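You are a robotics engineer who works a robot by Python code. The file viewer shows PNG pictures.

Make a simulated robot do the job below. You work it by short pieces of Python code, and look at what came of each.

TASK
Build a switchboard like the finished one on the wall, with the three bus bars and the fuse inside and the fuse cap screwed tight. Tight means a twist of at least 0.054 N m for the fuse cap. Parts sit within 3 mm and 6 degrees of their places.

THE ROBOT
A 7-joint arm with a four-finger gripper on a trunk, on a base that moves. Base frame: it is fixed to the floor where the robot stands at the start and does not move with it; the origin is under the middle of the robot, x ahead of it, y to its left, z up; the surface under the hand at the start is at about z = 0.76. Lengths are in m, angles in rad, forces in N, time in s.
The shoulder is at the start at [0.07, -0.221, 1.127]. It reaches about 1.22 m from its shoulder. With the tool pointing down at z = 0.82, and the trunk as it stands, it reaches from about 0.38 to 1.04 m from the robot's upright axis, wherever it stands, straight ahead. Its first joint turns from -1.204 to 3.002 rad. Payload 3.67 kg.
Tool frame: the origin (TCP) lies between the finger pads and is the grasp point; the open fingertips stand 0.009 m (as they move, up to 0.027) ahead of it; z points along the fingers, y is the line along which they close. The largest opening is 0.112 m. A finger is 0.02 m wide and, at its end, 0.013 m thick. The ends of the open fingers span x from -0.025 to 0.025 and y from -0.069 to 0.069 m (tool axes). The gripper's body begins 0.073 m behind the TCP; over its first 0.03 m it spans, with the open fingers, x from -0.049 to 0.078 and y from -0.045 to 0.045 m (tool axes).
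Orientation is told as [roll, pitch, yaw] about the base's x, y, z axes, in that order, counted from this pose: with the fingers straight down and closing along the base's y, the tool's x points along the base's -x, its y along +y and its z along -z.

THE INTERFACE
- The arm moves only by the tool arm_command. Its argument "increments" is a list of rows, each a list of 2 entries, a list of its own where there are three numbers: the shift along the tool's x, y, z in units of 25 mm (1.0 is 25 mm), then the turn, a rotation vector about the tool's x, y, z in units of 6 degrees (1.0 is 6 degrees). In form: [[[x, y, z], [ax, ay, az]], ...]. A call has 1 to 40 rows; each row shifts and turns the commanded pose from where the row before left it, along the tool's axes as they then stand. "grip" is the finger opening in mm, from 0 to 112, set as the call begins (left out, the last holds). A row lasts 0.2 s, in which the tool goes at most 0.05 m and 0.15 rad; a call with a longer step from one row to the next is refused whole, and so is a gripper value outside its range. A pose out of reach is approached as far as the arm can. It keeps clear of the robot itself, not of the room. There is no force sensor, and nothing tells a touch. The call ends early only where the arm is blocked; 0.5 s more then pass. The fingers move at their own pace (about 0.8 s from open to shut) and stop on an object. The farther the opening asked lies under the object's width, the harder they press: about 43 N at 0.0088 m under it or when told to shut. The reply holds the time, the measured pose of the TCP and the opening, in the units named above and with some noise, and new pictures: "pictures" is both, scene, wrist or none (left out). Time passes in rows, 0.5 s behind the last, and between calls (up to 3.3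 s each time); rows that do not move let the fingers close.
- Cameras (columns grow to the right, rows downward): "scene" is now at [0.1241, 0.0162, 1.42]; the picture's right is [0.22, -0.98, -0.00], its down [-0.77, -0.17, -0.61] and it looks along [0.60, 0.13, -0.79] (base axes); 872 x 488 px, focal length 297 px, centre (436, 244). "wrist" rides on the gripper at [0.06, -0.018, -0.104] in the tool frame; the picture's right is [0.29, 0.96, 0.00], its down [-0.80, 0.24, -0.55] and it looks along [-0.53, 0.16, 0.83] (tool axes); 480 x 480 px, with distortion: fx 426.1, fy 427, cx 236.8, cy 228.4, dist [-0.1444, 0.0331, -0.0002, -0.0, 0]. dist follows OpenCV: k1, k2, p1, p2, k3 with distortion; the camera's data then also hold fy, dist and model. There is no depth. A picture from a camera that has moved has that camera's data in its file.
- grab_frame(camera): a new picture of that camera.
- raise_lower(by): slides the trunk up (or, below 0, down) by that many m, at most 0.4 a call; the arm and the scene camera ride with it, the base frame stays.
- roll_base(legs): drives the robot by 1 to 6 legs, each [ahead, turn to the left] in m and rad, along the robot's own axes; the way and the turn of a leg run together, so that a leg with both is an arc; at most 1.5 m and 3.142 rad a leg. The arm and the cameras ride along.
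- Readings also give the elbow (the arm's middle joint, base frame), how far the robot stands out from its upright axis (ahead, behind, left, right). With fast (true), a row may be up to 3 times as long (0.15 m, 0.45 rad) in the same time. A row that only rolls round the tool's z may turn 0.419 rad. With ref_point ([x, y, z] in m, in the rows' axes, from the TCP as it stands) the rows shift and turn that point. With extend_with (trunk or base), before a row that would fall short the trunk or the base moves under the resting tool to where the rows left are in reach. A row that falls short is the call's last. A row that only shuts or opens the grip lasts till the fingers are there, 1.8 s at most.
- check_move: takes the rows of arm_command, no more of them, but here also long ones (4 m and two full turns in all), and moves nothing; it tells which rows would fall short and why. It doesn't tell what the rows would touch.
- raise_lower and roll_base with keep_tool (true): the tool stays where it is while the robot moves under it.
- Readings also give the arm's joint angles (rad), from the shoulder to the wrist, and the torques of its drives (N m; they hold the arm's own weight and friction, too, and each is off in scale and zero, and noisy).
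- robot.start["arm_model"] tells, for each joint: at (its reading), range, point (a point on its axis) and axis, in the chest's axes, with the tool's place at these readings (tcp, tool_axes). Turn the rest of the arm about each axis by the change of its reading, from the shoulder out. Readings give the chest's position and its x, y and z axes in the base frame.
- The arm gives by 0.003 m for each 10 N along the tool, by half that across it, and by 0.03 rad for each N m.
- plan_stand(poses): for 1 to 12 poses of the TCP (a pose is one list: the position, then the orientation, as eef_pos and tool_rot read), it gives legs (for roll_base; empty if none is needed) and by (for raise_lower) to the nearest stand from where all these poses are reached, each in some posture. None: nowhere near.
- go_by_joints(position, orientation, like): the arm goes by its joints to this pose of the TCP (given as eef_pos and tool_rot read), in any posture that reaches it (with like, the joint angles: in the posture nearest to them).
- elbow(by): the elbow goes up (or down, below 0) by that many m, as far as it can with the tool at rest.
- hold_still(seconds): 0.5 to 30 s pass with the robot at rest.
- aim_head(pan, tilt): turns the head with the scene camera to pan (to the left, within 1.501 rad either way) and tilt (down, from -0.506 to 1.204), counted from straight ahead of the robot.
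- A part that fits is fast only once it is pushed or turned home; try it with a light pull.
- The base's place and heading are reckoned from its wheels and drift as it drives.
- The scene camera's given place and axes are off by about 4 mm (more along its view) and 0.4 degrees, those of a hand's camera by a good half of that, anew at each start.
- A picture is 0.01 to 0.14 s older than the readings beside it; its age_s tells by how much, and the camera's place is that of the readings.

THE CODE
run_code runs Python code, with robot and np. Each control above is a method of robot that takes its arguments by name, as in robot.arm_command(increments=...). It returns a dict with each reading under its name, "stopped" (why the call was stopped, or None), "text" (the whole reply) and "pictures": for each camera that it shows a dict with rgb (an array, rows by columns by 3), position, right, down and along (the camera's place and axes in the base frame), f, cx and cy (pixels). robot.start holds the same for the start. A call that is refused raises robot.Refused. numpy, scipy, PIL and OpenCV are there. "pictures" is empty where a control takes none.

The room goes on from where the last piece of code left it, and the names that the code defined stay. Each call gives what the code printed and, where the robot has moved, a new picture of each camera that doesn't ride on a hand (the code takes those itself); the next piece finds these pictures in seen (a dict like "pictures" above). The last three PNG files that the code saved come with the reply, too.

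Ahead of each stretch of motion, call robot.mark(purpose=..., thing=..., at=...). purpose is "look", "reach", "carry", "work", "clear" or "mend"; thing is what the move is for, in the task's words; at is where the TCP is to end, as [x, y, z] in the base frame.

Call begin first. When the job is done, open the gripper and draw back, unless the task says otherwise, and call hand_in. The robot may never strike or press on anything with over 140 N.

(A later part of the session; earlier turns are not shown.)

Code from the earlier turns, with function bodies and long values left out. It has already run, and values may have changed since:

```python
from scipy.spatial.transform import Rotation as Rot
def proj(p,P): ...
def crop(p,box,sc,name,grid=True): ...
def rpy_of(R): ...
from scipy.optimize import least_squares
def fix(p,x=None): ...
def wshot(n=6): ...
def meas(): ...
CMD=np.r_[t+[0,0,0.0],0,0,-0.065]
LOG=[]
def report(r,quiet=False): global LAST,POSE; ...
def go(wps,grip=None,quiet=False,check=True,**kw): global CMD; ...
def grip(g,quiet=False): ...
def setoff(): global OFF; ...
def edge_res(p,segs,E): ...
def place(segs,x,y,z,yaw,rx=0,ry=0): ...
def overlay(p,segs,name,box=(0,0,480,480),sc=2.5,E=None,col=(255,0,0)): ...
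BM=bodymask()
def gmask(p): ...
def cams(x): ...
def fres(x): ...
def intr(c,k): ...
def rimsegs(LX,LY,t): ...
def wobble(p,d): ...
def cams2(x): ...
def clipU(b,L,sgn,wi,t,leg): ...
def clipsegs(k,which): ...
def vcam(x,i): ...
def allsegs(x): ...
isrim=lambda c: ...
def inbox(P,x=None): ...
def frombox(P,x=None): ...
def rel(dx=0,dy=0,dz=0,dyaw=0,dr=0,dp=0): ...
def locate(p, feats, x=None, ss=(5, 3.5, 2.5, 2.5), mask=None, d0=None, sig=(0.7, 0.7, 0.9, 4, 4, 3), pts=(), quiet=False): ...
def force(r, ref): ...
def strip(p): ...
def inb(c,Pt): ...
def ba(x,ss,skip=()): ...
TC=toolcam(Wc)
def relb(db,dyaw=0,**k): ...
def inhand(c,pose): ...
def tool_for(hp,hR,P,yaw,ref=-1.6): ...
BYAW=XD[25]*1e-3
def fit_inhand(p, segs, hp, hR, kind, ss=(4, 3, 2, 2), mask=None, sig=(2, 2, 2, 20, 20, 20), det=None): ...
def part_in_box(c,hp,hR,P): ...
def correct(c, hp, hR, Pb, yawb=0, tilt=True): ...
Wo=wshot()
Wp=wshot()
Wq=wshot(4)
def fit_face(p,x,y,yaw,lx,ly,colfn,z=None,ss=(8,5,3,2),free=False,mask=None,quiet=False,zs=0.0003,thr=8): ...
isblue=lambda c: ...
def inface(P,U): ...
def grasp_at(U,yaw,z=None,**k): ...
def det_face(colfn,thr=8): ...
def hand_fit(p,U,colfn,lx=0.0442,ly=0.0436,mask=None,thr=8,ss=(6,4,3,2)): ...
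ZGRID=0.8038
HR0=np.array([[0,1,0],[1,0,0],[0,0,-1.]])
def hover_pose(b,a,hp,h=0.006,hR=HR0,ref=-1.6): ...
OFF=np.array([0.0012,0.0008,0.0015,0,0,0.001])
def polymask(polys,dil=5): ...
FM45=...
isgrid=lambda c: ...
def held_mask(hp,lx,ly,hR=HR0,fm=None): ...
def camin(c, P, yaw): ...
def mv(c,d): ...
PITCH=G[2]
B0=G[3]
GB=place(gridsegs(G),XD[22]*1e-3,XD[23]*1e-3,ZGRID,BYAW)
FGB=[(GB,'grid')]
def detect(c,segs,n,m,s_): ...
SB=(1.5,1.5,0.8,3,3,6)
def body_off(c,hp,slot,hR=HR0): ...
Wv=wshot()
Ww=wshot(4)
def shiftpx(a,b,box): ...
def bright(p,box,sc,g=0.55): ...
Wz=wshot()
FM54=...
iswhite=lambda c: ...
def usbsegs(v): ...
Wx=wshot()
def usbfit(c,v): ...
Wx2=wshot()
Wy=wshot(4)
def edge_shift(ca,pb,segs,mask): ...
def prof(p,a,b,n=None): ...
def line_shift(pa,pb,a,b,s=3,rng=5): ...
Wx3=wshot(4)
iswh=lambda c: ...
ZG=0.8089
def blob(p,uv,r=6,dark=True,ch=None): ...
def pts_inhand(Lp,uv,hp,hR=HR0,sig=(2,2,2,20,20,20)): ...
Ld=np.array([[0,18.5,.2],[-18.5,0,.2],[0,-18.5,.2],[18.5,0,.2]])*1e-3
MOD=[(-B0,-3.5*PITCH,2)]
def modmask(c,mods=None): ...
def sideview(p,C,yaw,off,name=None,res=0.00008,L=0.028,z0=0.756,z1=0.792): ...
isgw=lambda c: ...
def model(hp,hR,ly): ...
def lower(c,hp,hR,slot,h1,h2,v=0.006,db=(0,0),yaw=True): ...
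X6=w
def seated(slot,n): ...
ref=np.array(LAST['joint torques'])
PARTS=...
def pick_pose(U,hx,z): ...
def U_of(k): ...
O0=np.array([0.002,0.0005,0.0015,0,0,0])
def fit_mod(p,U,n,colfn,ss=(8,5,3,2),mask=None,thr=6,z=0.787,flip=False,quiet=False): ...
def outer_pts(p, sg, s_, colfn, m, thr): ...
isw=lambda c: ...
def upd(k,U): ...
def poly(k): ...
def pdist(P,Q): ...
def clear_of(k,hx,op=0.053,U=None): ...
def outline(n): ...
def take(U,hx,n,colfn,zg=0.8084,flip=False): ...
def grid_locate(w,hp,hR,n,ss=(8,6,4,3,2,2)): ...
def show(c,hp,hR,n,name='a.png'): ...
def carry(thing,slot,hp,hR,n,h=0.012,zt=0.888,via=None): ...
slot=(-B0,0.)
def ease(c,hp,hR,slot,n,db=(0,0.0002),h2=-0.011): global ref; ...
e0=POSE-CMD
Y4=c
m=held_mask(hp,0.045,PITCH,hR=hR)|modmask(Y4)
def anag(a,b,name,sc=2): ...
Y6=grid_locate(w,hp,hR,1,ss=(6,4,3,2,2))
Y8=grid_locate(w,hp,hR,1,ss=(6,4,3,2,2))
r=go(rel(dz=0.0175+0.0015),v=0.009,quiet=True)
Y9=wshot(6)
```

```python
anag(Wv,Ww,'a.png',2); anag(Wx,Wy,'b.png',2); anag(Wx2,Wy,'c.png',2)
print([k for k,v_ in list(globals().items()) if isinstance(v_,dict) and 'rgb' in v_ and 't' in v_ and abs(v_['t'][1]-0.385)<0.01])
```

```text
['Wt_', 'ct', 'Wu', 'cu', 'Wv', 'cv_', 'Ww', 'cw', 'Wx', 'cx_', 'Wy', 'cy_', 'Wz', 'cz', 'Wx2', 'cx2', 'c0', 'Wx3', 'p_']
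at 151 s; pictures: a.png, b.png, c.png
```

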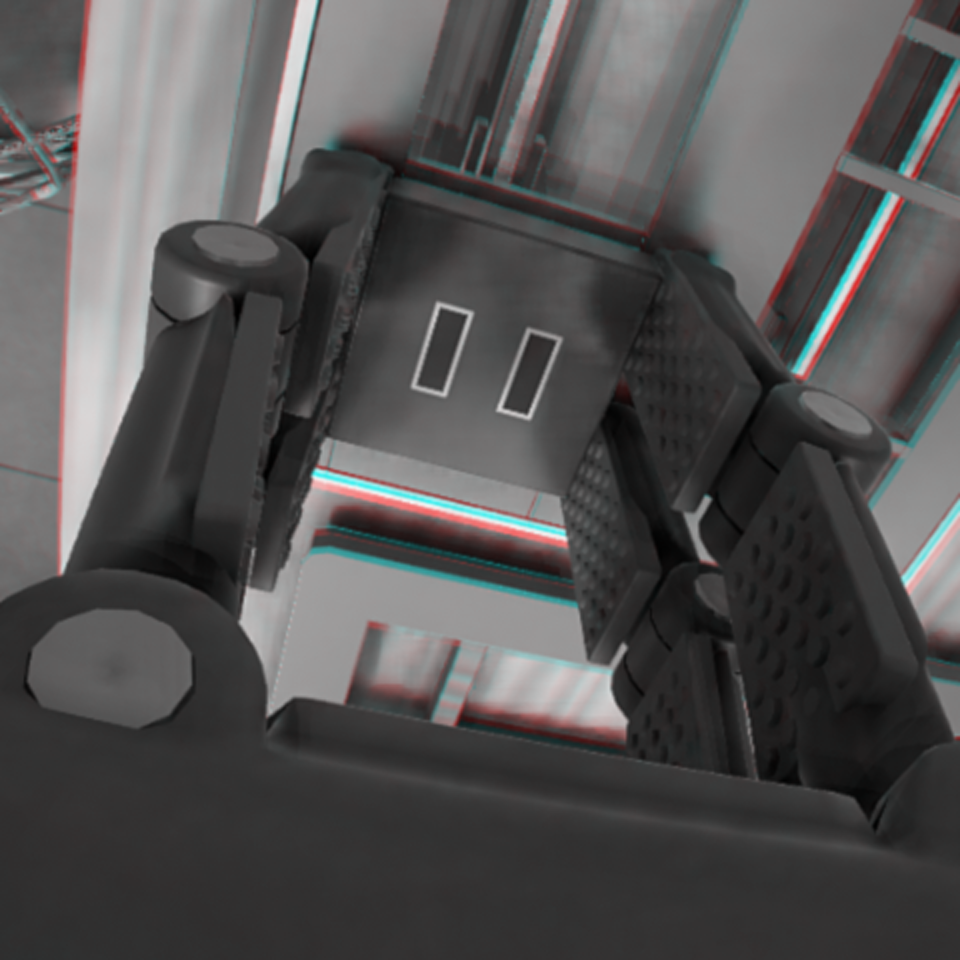

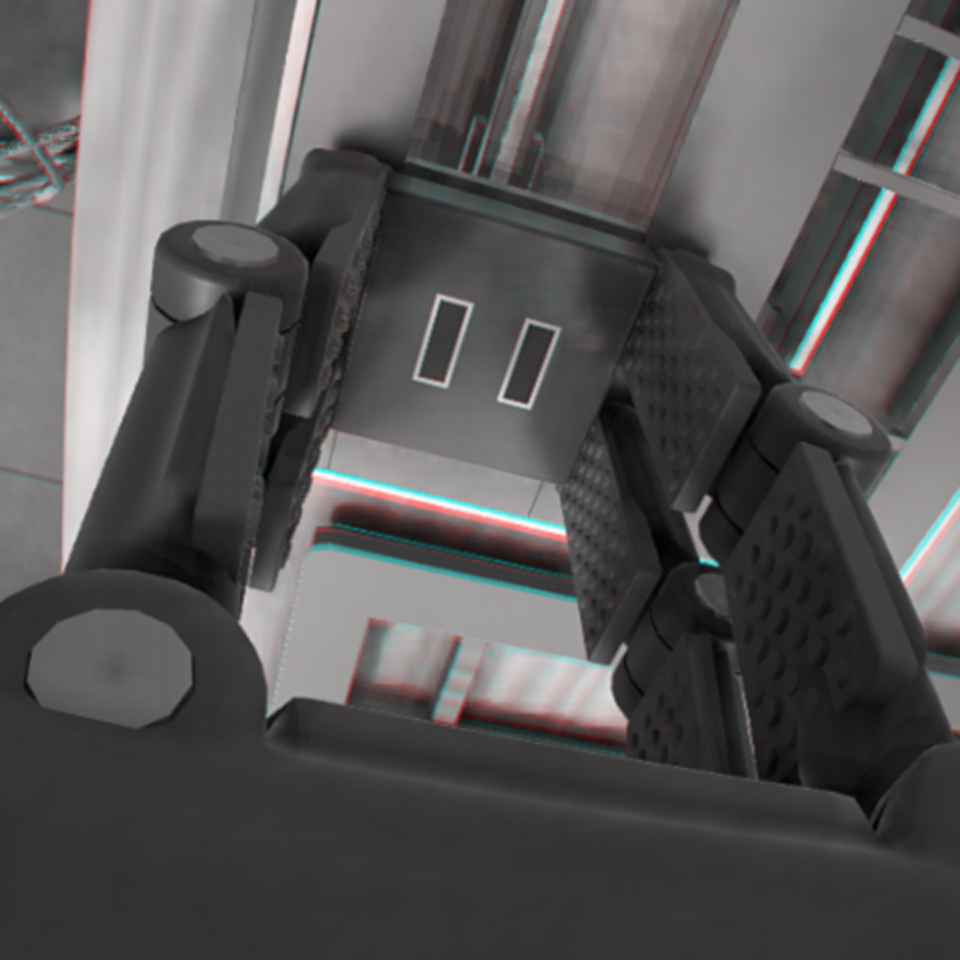

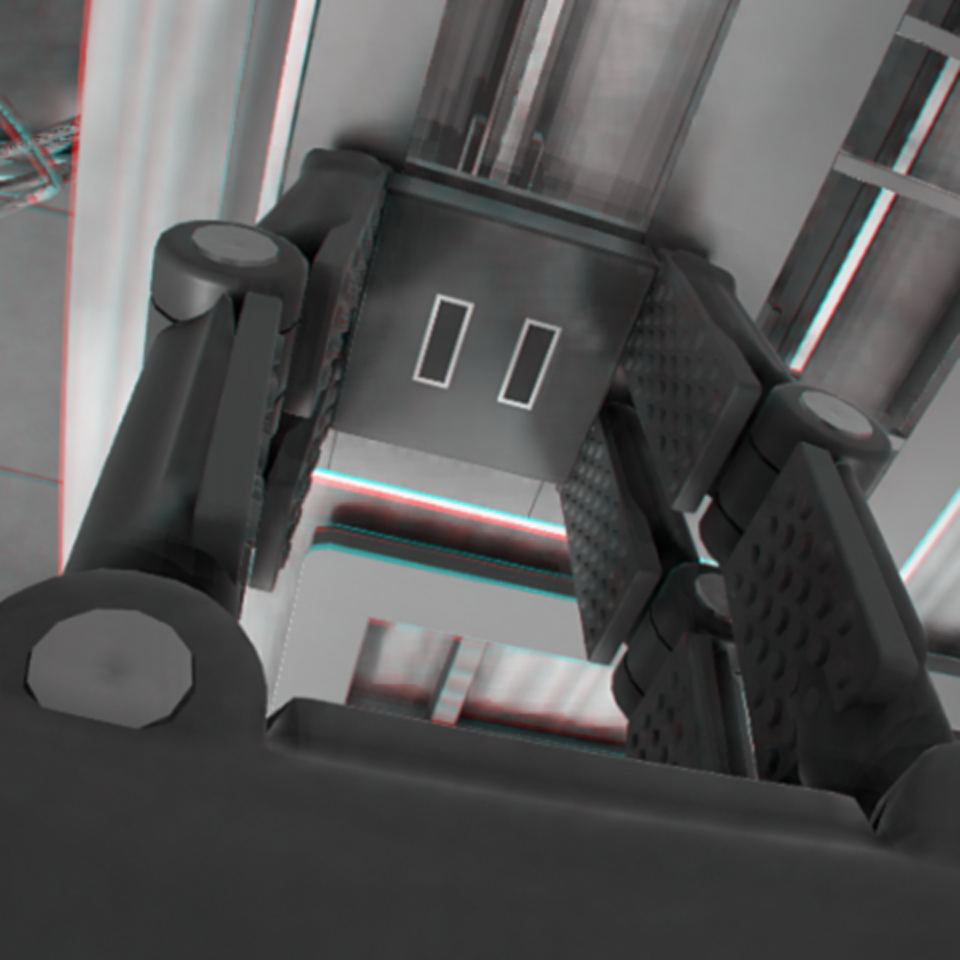

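```python
def fit3(c,slot,n,colfn,flip=False,mask=BM,L_=0.0221,sides=(0,1,2)):
    v=np.array([0,0,9.2,0.]); O_=outline(n)[list(sides)]
    def sgs(v): return frombox(place(O_,slot[0]+v[0]*1e-3,slot[1]+v[1]*1e-3,ZGRID+v[2]*1e-3,v[3]*1e-3+(np.pi if flip else 0)))
    for s_ in (4,3,2):
        E=outer_pts(c,sgs(v),s_,colfn,mask,6)
        v=least_squares(lambda v:np.r_[edge_res(c,sgs(v),E)/0.5,(v-[0,0,9.2,0])/[5,5,5,100]],v,loss='soft_l1').x
    print('b,a,z,yaw',v.round(2),np.bincount(E[:,0].astype(int),minlength=3)); return sgs(v),E
cX6=locate(X6,FGB,ss=(8,6,4,3,2,2),mask=FM45|FM54|modmask(X6),sig=(3,3,3,10,10,10))
fit3(cX6,(B0,2*PITCH),1,isw,flip=True)
for Y_ in (Y4,Y6,Y8):
    cc_=locate(Y_,FGB,ss=(6,4,3,2,2),mask=m,sig=(3,3,3,10,10,10)); sg,E=fit3(cc_,(-B0,0),1,isw)
    dts=np.array([blob(cc_,x,4) for x in proj(cc_,frombox(np.array([-B0,-1.5*PITCH,ZGRID+0.0092])+Ld))])
    o=least_squares(lambda v:(proj(cc_,frombox(np.array([-B0,-1.5*PITCH,ZGRID])+v[:3]*1e-3+Ld@Rot.from_euler('z',v[3]*1e-3).as_matrix().T))-dts).ravel(),[0,0,9.2,0]); print('  regulator',o.x.round(2),abs(o.fun).max().round(2))
overlay(cc_,np.concatenate([sg,GB]),'a.png',E=E,box=(140,130,320,290),sc=6); crop(Y8,(140,130,320,290),6,'b.png')
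```

```text
wobble [ 0.1 -1.  -0.1  9.   2.3 -1.8] [('grid', 362, 0.16)] tcp [0.6139 0.5065 0.8469] [ 0.002  -0.0093  1.4993]
b,a,z,yaw [ 0.2   0.13  9.94 -6.93] [45 13 21]
wobble [-0.9 -0.2 -1.4 -0.9 -4.1 -0.2] [('grid', 227, 0.22)] tcp [0.5463 0.4805 0.8347] [ 0.0045 -0.0033 -1.6335]
b,a,z,yaw [ 0.35 -0.68  8.21 -0.94] [45 19 19]
  regulator [ 0.34 -1.79  7.89  1.86] 0.04
wobble [-0.4 -0.9  0.3 -3.  -3.6  1.8] [('grid', 242, 0.25)] tcp [0.5459 0.4808 0.8344] [ 0.006  -0.008  -1.6343]
b,a,z,yaw [-0.13 -0.56  8.02 -2.99] [45 19 19]
  regulator [ 0.37 -1.82  7.84  2.01] 0.11
wobble [-0.7 -0.2 -1.5 -2.  -3.3 -0.7] [('grid', 243, 0.22)] tcp [0.5458 0.481  0.8334] [ 0.0075 -0.0146 -1.635 ]
b,a,z,yaw [-0.24 -0.38  8.29 -3.43] [45 19 19]
  regulator [ 0.36 -1.84  7.9   1.88] 0.08
at 151 s; pictures: a.png, b.png
```

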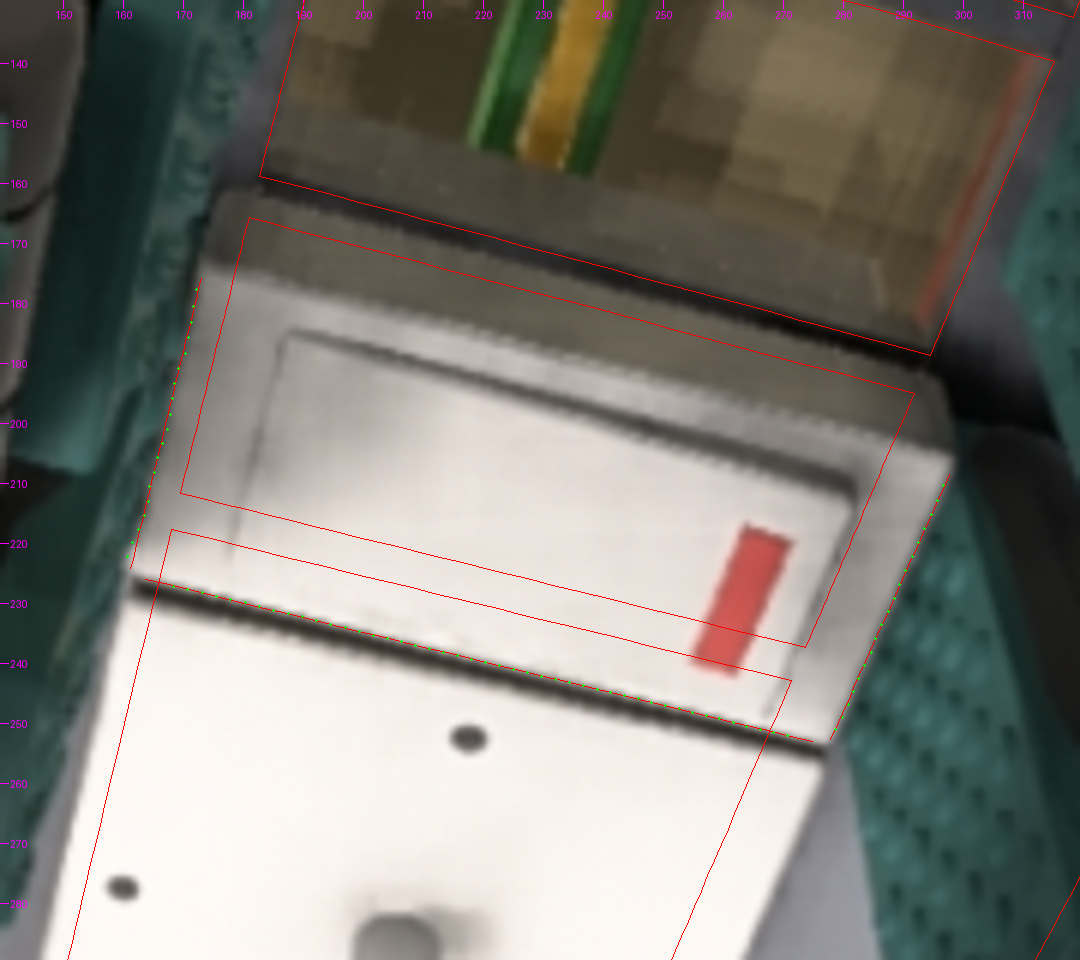

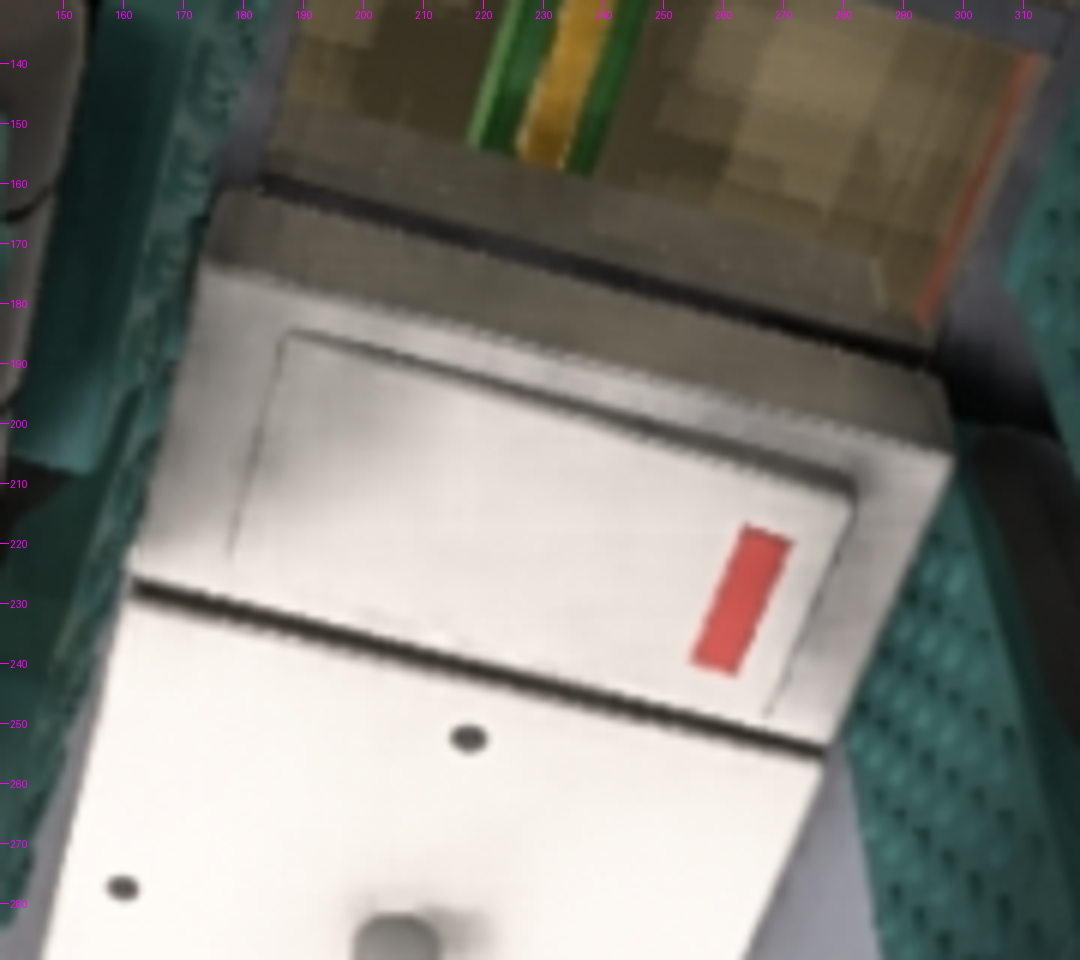

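```python
def relpos(w,slot,n,colfn,mk_=None,flip=False):
    cc=locate(w,FGB,ss=(6,4,3,2,2),mask=(m|FM54) if mk_ is None else mk_,sig=(3,3,3,10,10,10),quiet=True)
    v=np.array([0,0,0.]); O_=outline(n)
    def sgs(v): return frombox(place(O_,slot[0]+v[0]*1e-3,slot[1]+v[1]*1e-3,ZGRID+0.0082,v[2]*1e-3+(np.pi if flip else 0)))
    for s_ in (4,3,2):
        E=outer_pts(cc,sgs(v),s_,colfn,BM,6)
        v=least_squares(lambda v:np.r_[edge_res(cc,sgs(v),E)/0.5,v/[5,5,100]],v,loss='soft_l1').x
    print('module b,a,yaw',v.round(2),np.bincount(E[:,0].astype(int),minlength=3),'| tips',((inb(cc,[0,0,0.0288])-[slot[0],slot[1],ZGRID])*1e3).round(2),'wob',cc['d'].round(1)); return cc
robot.mark(purpose='mend',thing='switch',at=[0.546,0.4815,0.8345])
r=go(rel(dz=-0.0138),v=0.009,quiet=True); print('F',force(r,ref),POSE); Z1=relpos(wshot(6),slot,1,isw)
r=grip(51,quiet=True); print('F',force(r,ref),POSE); Z2=relpos(wshot(6),slot,1,isw)
r=go(rel(dz=0.0115),v=0.009,quiet=True); print('F',force(r,ref),POSE); Z3=relpos(wshot(6),slot,1,isw)
anag(Z1,Z3,'a.png',2.2)
```

```text
F [ 0.37 -2.94 28.91 -0.07 -0.03  0.03] [ 0.5462  0.4821  0.8338  0.0026 -0.0099 -1.6353]
module b,a,yaw [-0.13 -0.59 -3.05] [45 19 19] | tips [-0.29 15.15  0.93] wob [-1.2 -0.9 -0.3 -1.7 -3.8  0.3]
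F [-0.53 -2.84 23.68 -0.09  0.35 -0.02] [ 0.5464  0.4818  0.8314  0.0012  0.0011 -1.6347]
module b,a,yaw [-0.18 -0.69 -2.04] [46 15 12] | tips [-0.46 15.11 -0.94] wob [-1.1 -0.7  0.3 -2.5 -2.2  0.3]
F [ 0.86  1.52 -0.8  -0.24  0.12 -0.02] [ 0.5462  0.4823  0.8354 -0.001   0.0026 -1.6346]
module b,a,yaw [-0.24 -0.64 -1.69] [45 11 12] | tips [ 0.21 15.74  2.81] wob [-0.4 -0.7 -0.  -2.4 -3.2 -0.6]
at 154 s; pictures: scene, a.png
```

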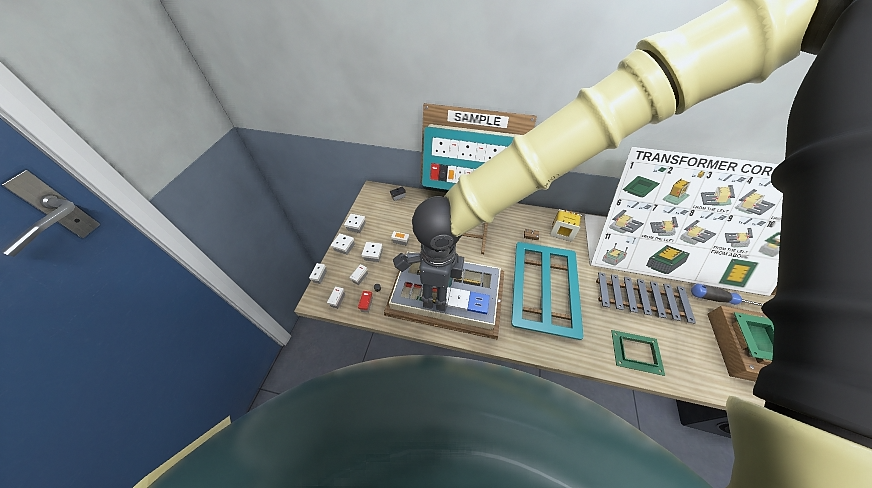

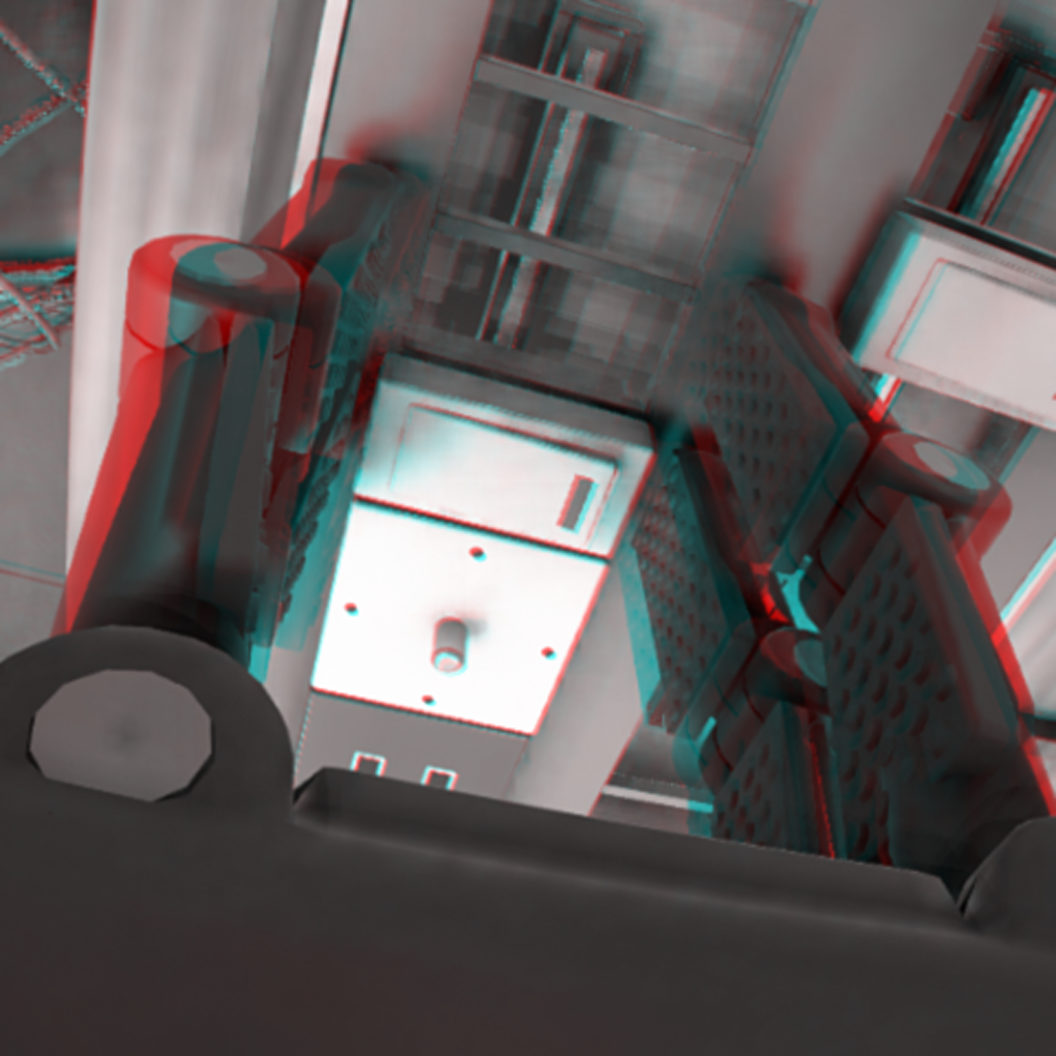

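```python
r=grip(43,quiet=True); print('F',force(r,ref),POSE,r['opening']); Z4=relpos(wshot(8),slot,1,isw)
anag(Z3,Z4,'a.png',2.2)
```

```text
F [ 1.07 -2.41 -1.16 -0.02  0.05  0.01] [ 0.5462  0.4819  0.8352 -0.0015  0.0016 -1.6349] 0.0444
module b,a,yaw [ 0.19 -1.    1.95] [ 3 19 18] | tips [ 0.06 15.25  2.54] wob [-0.7 -1.1 -0.  -1.2 -3.9 -0.3]
at 154 s; pictures: scene, a.png
```

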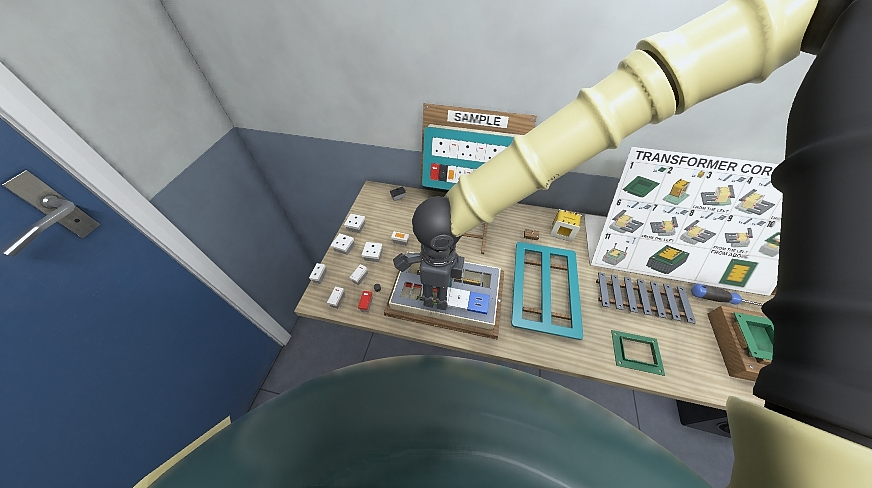

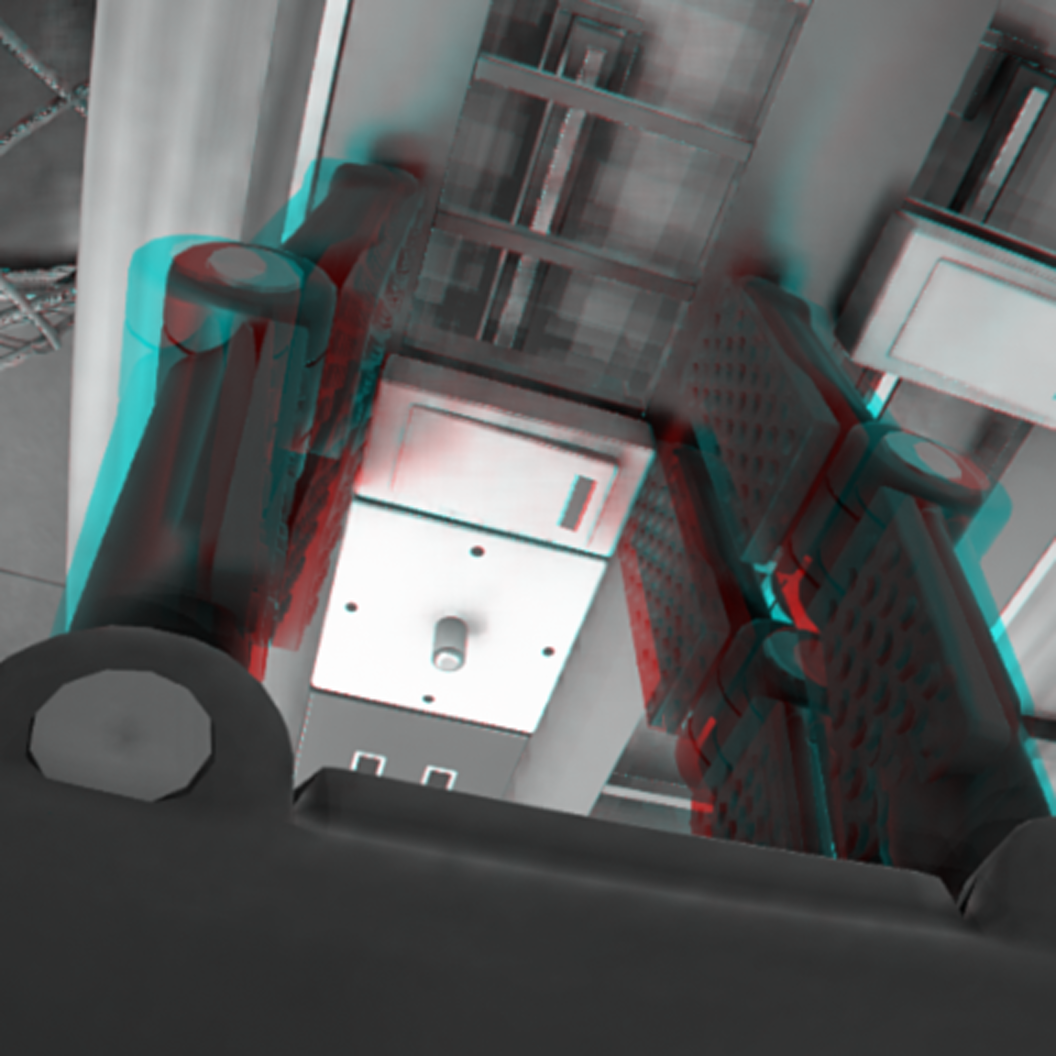

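```python
r=grip(0,quiet=True)
r=go(rel(dz=-0.0115),v=0.009,quiet=True); print('F',force(r,ref),POSE); Z5=relpos(wshot(6),slot,1,isw)
r=go(rel(dz=0.0135),v=0.009,quiet=True); print('F',force(r,ref),POSE); Z6=wshot(6)
print(edge_shift(Z5,Z6,GB,m))
anag(Z5,Z6,'a.png',2.2)
```

```text
F [ 0.73 -5.16 34.18 -0.29  0.05 -0.1 ] [ 0.5469  0.4822  0.8344  0.0018 -0.01   -1.6329]
module b,a,yaw [ 0.22 -0.86  1.78] [ 2 19 19] | tips [ 0.05 15.28  2.17] wob [-1.4 -0.7  0.3 -2.2 -3.6 -2.2]
F [ 0.04 -0.34 -7.34 -0.65 -0.14 -0.02] [ 0.547   0.4821  0.8347  0.     -0.0082 -1.6326]
{3: -0.03, 7: 0.13, 13: 0.01, 22: 0.05, 23: -0.1, 24: -0.2, 33: -0.14, 34: -0.2, 35: 0.03, 36: 0.03, 37: -0.32, 38: -0.05, 39: 0.11, 40: 0.09, 41: -0.01}
at 156 s; pictures: scene, a.png
```

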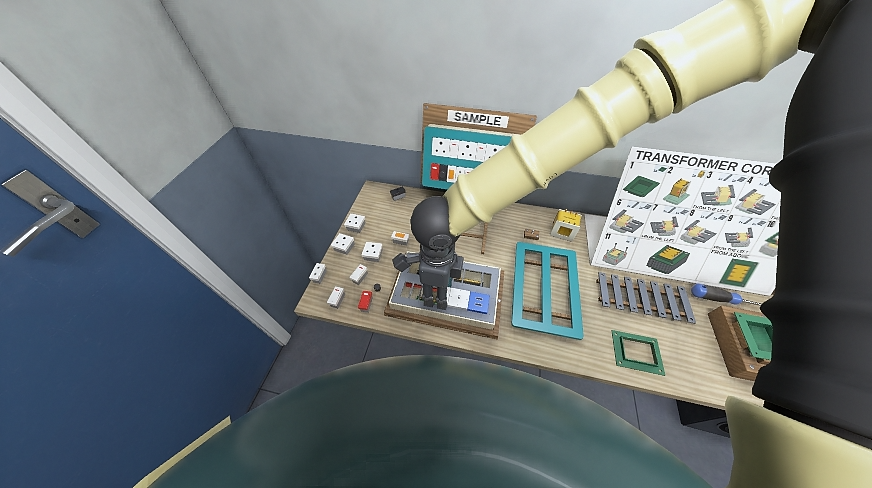

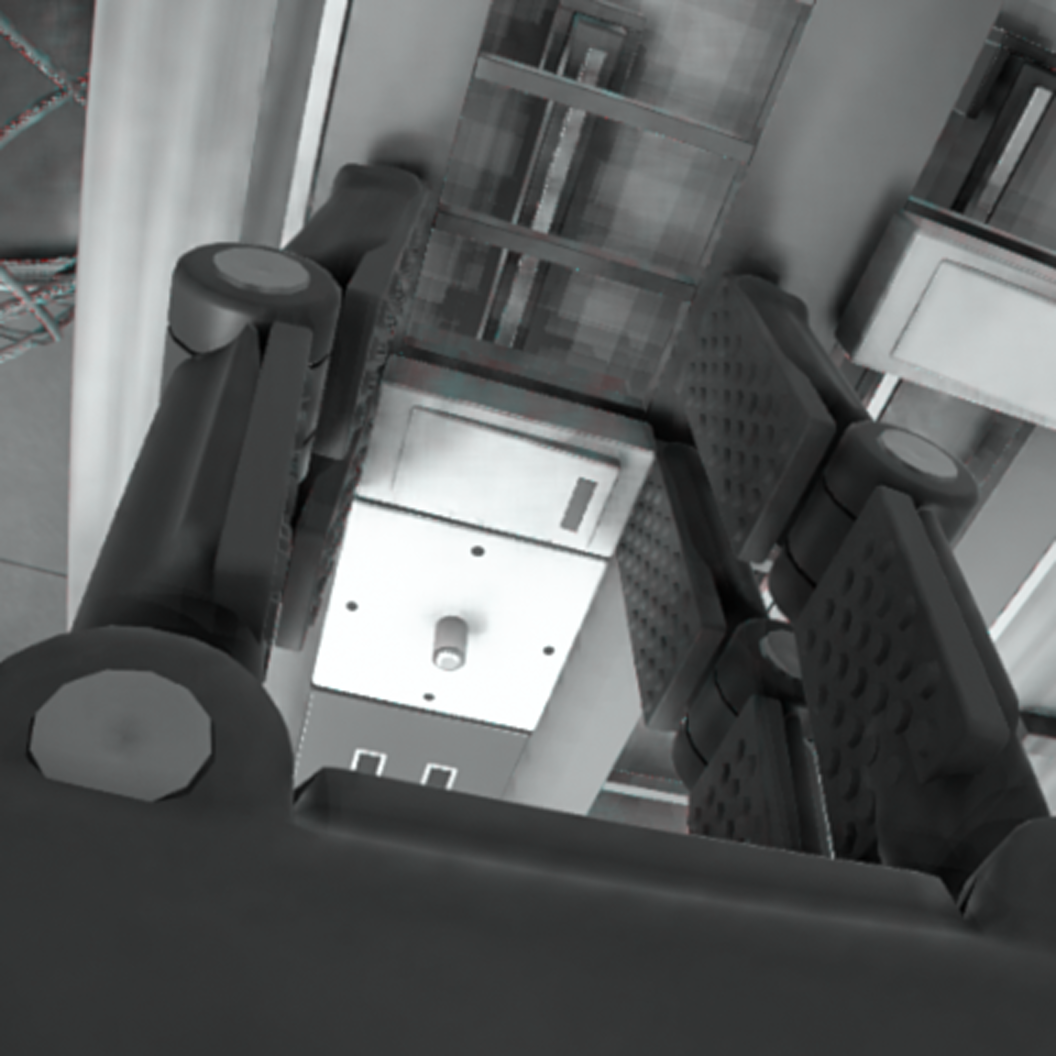

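```python
print(LAST['joint torques'])
MOD.append((-B0,0.,1))
robot.mark(purpose='clear',thing='switch',at=list(POSE[:3]+[0,0,0.012]))
r=grip(51,quiet=True)
w=wshot(6); Z7=relpos(w,slot,1,isw)
YW=BYAW-np.pi/2
def tip_cmd(b,a,h,d): return np.r_[frombox([b,a,ZGRID+0.0092+0.0288+h])-d,0,0,YW]
d=Z7['t']-CMD[:3]; print(d); d[2]=0.0012
robot.mark(purpose='mend',thing='regulator',at=list(tip_cmd(-B0,-1.5*PITCH,0,np.zeros(3))[:3]))
go(tip_cmd(-B0,0.0155,0.005,d),quiet=True)
r=go([tip_cmd(-B0,-1.5*PITCH,0.005,d)],grip=36.5,quiet=True)
ref=np.array(LAST['joint torques']); w=wshot(4); Z8=locate(w,FGB,ss=(6,4,3,2,2),mask=gmask(w)|modmask(w),sig=SB); print(inb(Z8,[0,0,0.0288])-[-B0,-1.5*PITCH,ZGRID+0.0092])
r=go(rel(dz=-0.0175),v=0.01,quiet=True); print('F',force(r,ref),POSE,POSE-CMD)
w=wshot(4); crop(w,(0,0,480,480),2,'a.png')
```

```text
[38.59, 7.11, 11.0, -4.0, -0.2, -0.8, 0.39]
module b,a,yaw [ 0.29  0.   14.07] [ 0 11 11] | tips [ 0.06 16.27  4.74] wob [-1.8 -0.7 -0.3 -1.9 -3.3 -0.6]
[0.0019 0.0002 0.0018]
wobble [-0.3 -0.7 -1.   0.1 -0.4  0.5] [('grid', 167, 0.11)] tcp [0.5426 0.431  0.8469] [-0.0016  0.001  -1.6334]
[-0.0007 -0.0007  0.0051]
F [ 0.76 -7.66 36.09  0.09  0.04  0.11] [ 0.5431  0.4321  0.8426  0.005   0.0008 -1.6346] [ 0.0017  0.0006  0.0145  0.005   0.0008 -0.0016]
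at 160 s; pictures: scene, a.png
```

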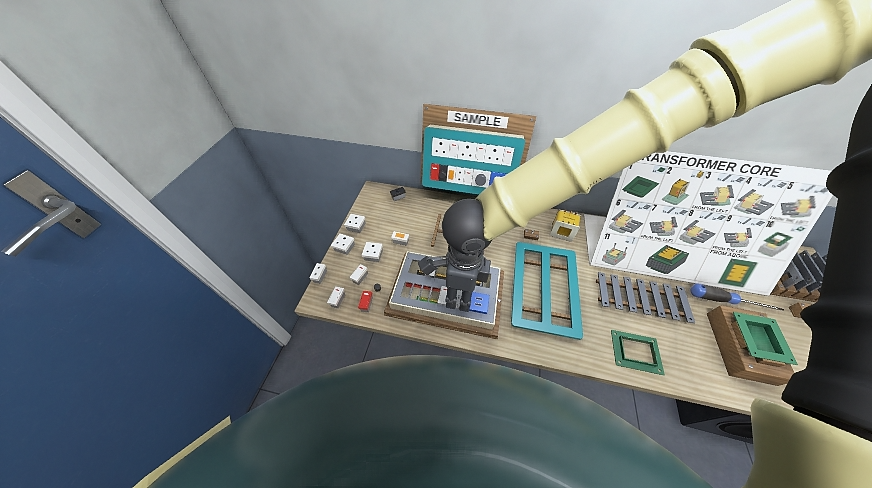

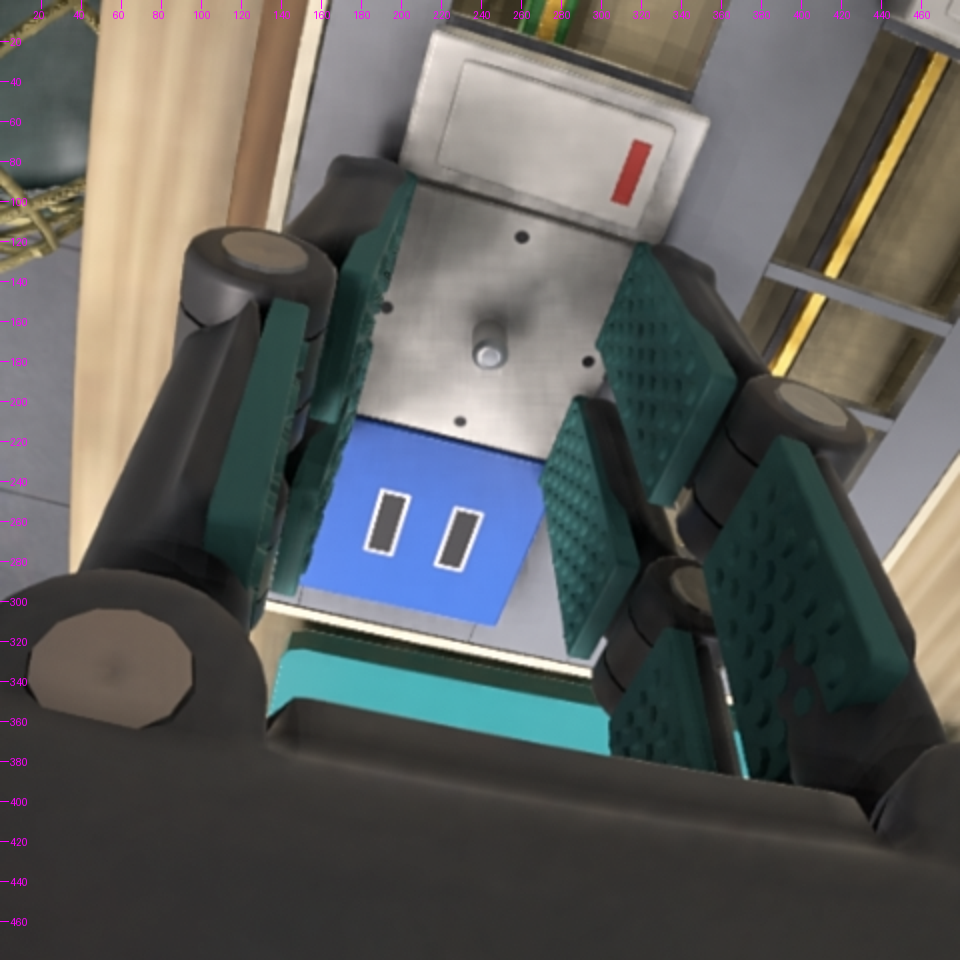

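```python
robot.mark(purpose='mend',thing='switch',at=list(tip_cmd(B0,2*PITCH,0,np.zeros(3))[:3]))
d=np.array([0.0016,0.0,0.0012])
r=go([rel(dz=0.033),tip_cmd(B0,2*PITCH,0.018,d),tip_cmd(B0,2*PITCH,0.006,d)],blend=0.012,quiet=True)
ref=np.array(LAST['joint torques']); w=wshot(4); Z9=locate(w,FGB,ss=(8,6,4,3,2,2),mask=gmask(w)|modmask(w),sig=SB); e=inb(Z9,[0,0.0002,0.0288])-[B0,2*PITCH,ZGRID+0.0092]; print(e)
assert abs(e[:2]).max()<0.003
r=go([relb([-e[0],-e[1],-0.004]),relb([-e[0],-e[1],-e[2]-0.0125])],v=0.01,blend=0.002,quiet=True); print('F',force(r,ref),POSE,POSE-CMD)
w=wshot(4); crop(w,(0,0,480,480),2,'a.png')
```

```text
wobble [-0.5 -0.8 -1.4 -2.3 -0.7 -1.9] [('grid', 297, 0.12)] tcp [0.6136 0.5055 0.8483] [-0.0001 -0.0009 -1.6347]
[-0.0002 -0.0007  0.0065]
F [-3.43 -5.1  34.9   0.22  0.03  0.02] [ 0.6133  0.508   0.8412  0.0007  0.0018 -1.6348] [ 0.0006  0.0011  0.0136  0.0007  0.0018 -0.0018]
at 163 s; pictures: scene, a.png
```

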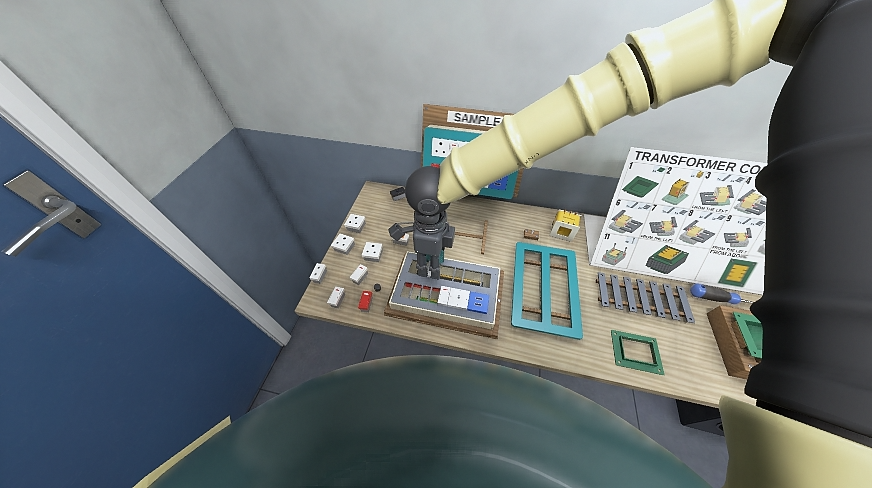

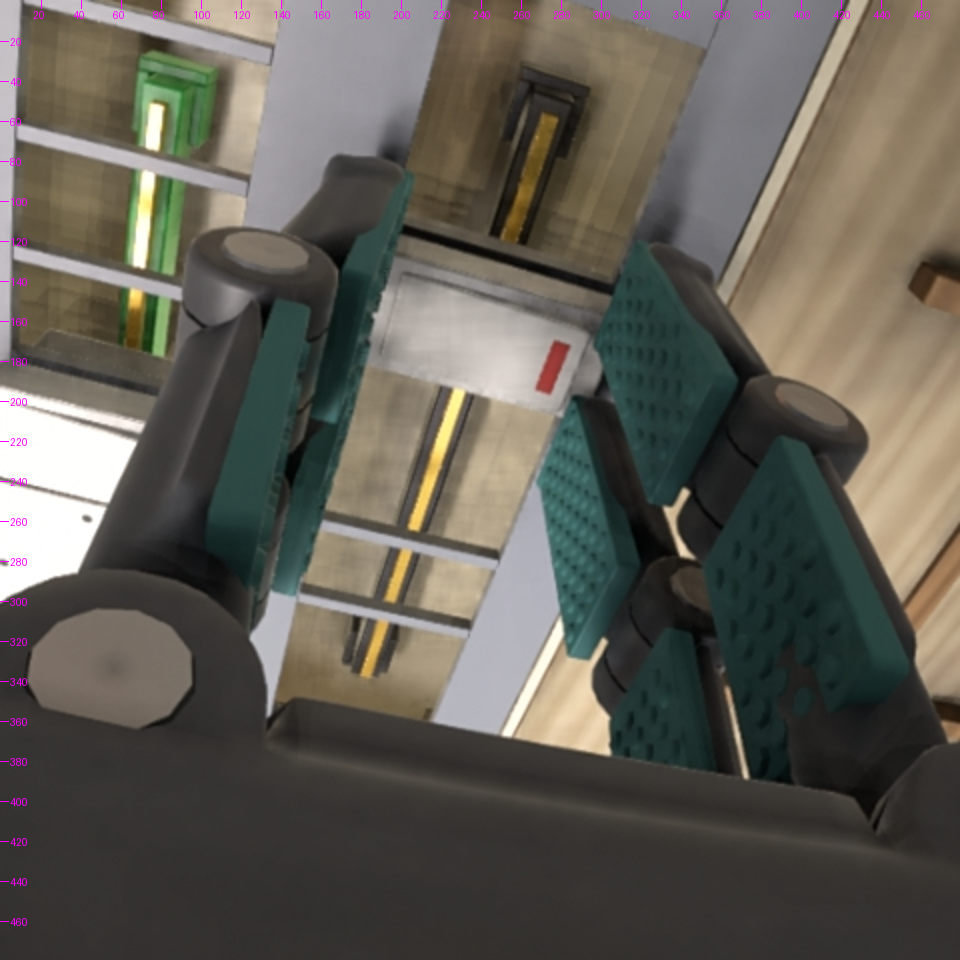

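```python
def reach(thing,k,hx,n,colfn,op=53,zt=0.885,zh=0.845,via=None,yaw_add=0,flip=False,ss=(12,8,5,3,2)):
    U=U_of(k); U[3]+=yaw_add
    robot.mark(purpose='reach',thing=thing,at=list(pick_pose(U,hx,ZG)[:3]))
    Hh=pick_pose(U,hx,zh)-O0
    a=np.r_[CMD[:2],max(zt,CMD[2]+0.01),CMD[3:]]; b=np.r_[Hh[:2],zt,Hh[3:]]
    r=go([a]+([] if via is None else via)+[b,Hh],blend=0.04,grip=op,quiet=True,w=0.148); print('err',((POSE-CMD)*1e3).round(1),r['joint angles'])
    w=wshot(6); V,sg,E=fit_mod(w,U,n,colfn,ss=ss,flip=flip); overlay(w,sg,'a.png',E=E,sc=2); print('clearances',clear_of(k,hx,op*1e-3,V))
    return w,V
robot.mark(purpose='clear',thing='switch',at=list(POSE[:3]+[0,0,0.015]))
go(rel(dz=0.028),quiet=True); PARTS.pop('s1')
w,U=reach('socket','C',0.004,2,isw); A1=w
```

```text
err [ 1.4  1.3  1.7 -0.7  0.3  0.5] [1.955, -0.108, 1.098, 1.749, 1.909, 1.03, 0.033]
mod [663.4 676.6  10.1] [39 40 41] [-0.0, -0.02, -0.05]
clearances {(-1, 's2'): 7.2}
at 166 s; pictures: scene, a.png
```

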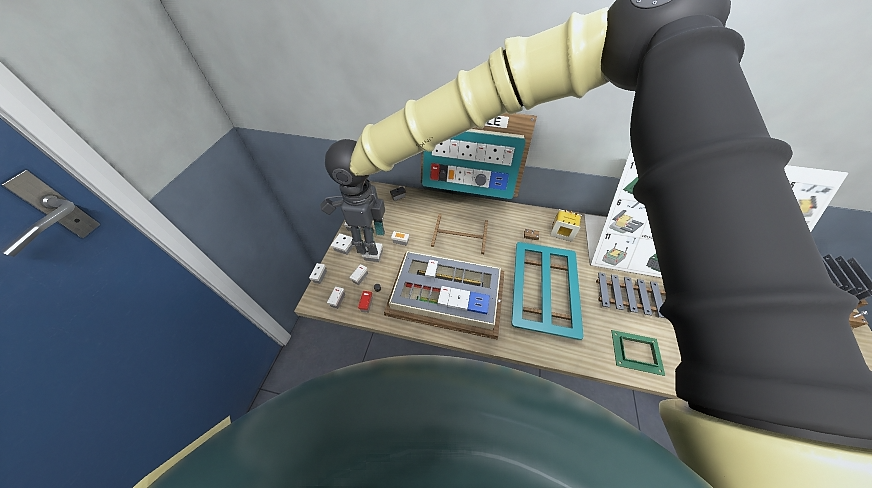

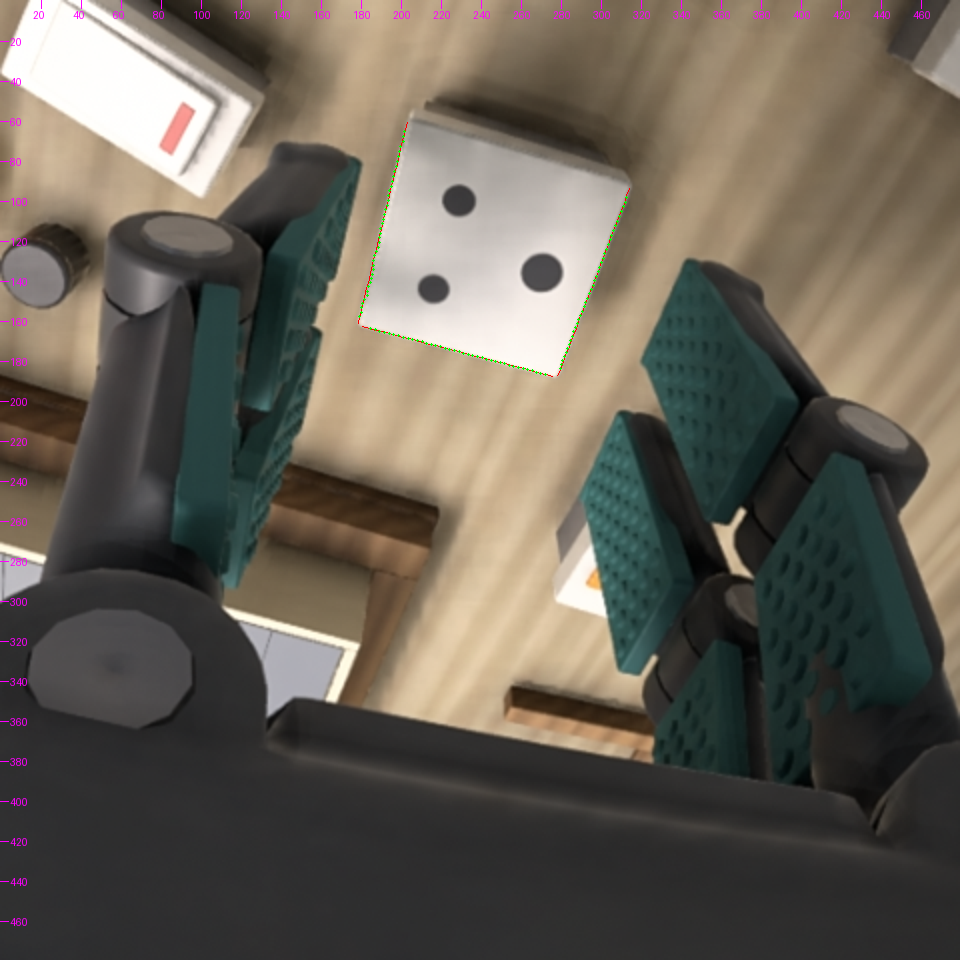

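```python
def outline(n):
    hw=(n*PITCH-0.0003)/2*0.9935; L_=0.02195
    return np.array([[[-L_+.001,-hw+.0005,0],[L_-.001,-hw+.0005,0]],[[L_,-hw+.001,0],[L_,hw-.001,0]],[[-L_,hw-.001,0],[-L_,-hw+.001,0]]])
def hand_mod(w,V,n,colfn,flip=False):
    # place in the hand with the depth from both the table height and the apparent size
    hp0,hR=inhand(w,V); O_=outline(n); Rf=hR@Rot.from_euler('z',np.pi if flip else 0).as_matrix(); c=camin(w,V[:3],V[3]+(np.pi if flip else 0))
    E=outer_pts(c,O_,2.5,colfn,BM,6); cam=dict(TC); cam['rgb']=w['rgb']
    o=least_squares(lambda d:np.r_[edge_res(cam,O_@Rf.T+hp0+d*1e-3,E)/1.5,d/[5,5,0.8]],np.zeros(3),loss='soft_l1')
    return hp0+o.x*1e-3,hR,o.x
def take(U,hx,n,colfn,zg=0.8092,flip=False):
    setoff(); o=OFF.copy(); o[3:5]=0; o[2]=0.0017
    T=pick_pose(U,hx,zg)-o; T[5]=CMD[5]+((T[5]-CMD[5]+np.pi)%(2*np.pi)-np.pi); Tm=T.copy(); Tm[2]+=0.02
    go([Tm,T],blend=0.01,vend=(0.012,0.01),quiet=True); r=grip(0,quiet=True)
    w=wshot(6); V,sg,E=fit_mod(w,U,n,colfn,ss=(6,4,3,2),mask=BM,flip=flip,z=0.788)
    hp,hR,dd=hand_mod(w,V,n,colfn,flip); print('open',r['opening'],'pose',POSE,'hp',(hp*1e3).round(2),dd.round(2),'rot',(Rot.from_matrix(HR0.T@hR).as_rotvec()*1e3).round(1))
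    overlay(w,np.concatenate([sg,model(hp,hR,n*PITCH-0.0003)[4:]@w['R'].T+w['t']]),'b.png',E=E,box=(100,30,400,300),sc=3)
    assert 0.0438<r['opening']<0.0456 and abs(hp[1])<0.001
    return w,hp,hR
A2,hp,hR=take(U,0.0042,2,isw); hR=HR0; PARTS.pop('C')
slot=(B0,0.5*PITCH); c=carry('socket',slot,hp,hR,2,h=0.014)
```

```text
mod [664.4 676.2   6.6] [47 47 49] [0.0, 0.22, 0.31]
open 0.0445 pose [ 0.6648  0.6716  0.8086 -0.0005  0.0006 -1.563 ] hp [ 4.26 -0.24 21.08] [-0.33  0.09  0.52] rot [-0.6 -0.5 -1.2]
err [ 1.3  1.   2.4  0.6 -1.3 -2.4] open 0.0445
wobble [-0.4 -1.9 -0.2  2.8 -3.3  1.5] [('grid', 195, 0.13)] tcp [0.6118 0.468  0.8667] [ 0.0037  0.0017 -1.6339]
body off mm [ 0.11 -0.12 14.84] rot mrad [ 1.7 -3.7 -0.9]
at 171 s; pictures: scene, b.png, a.png
```

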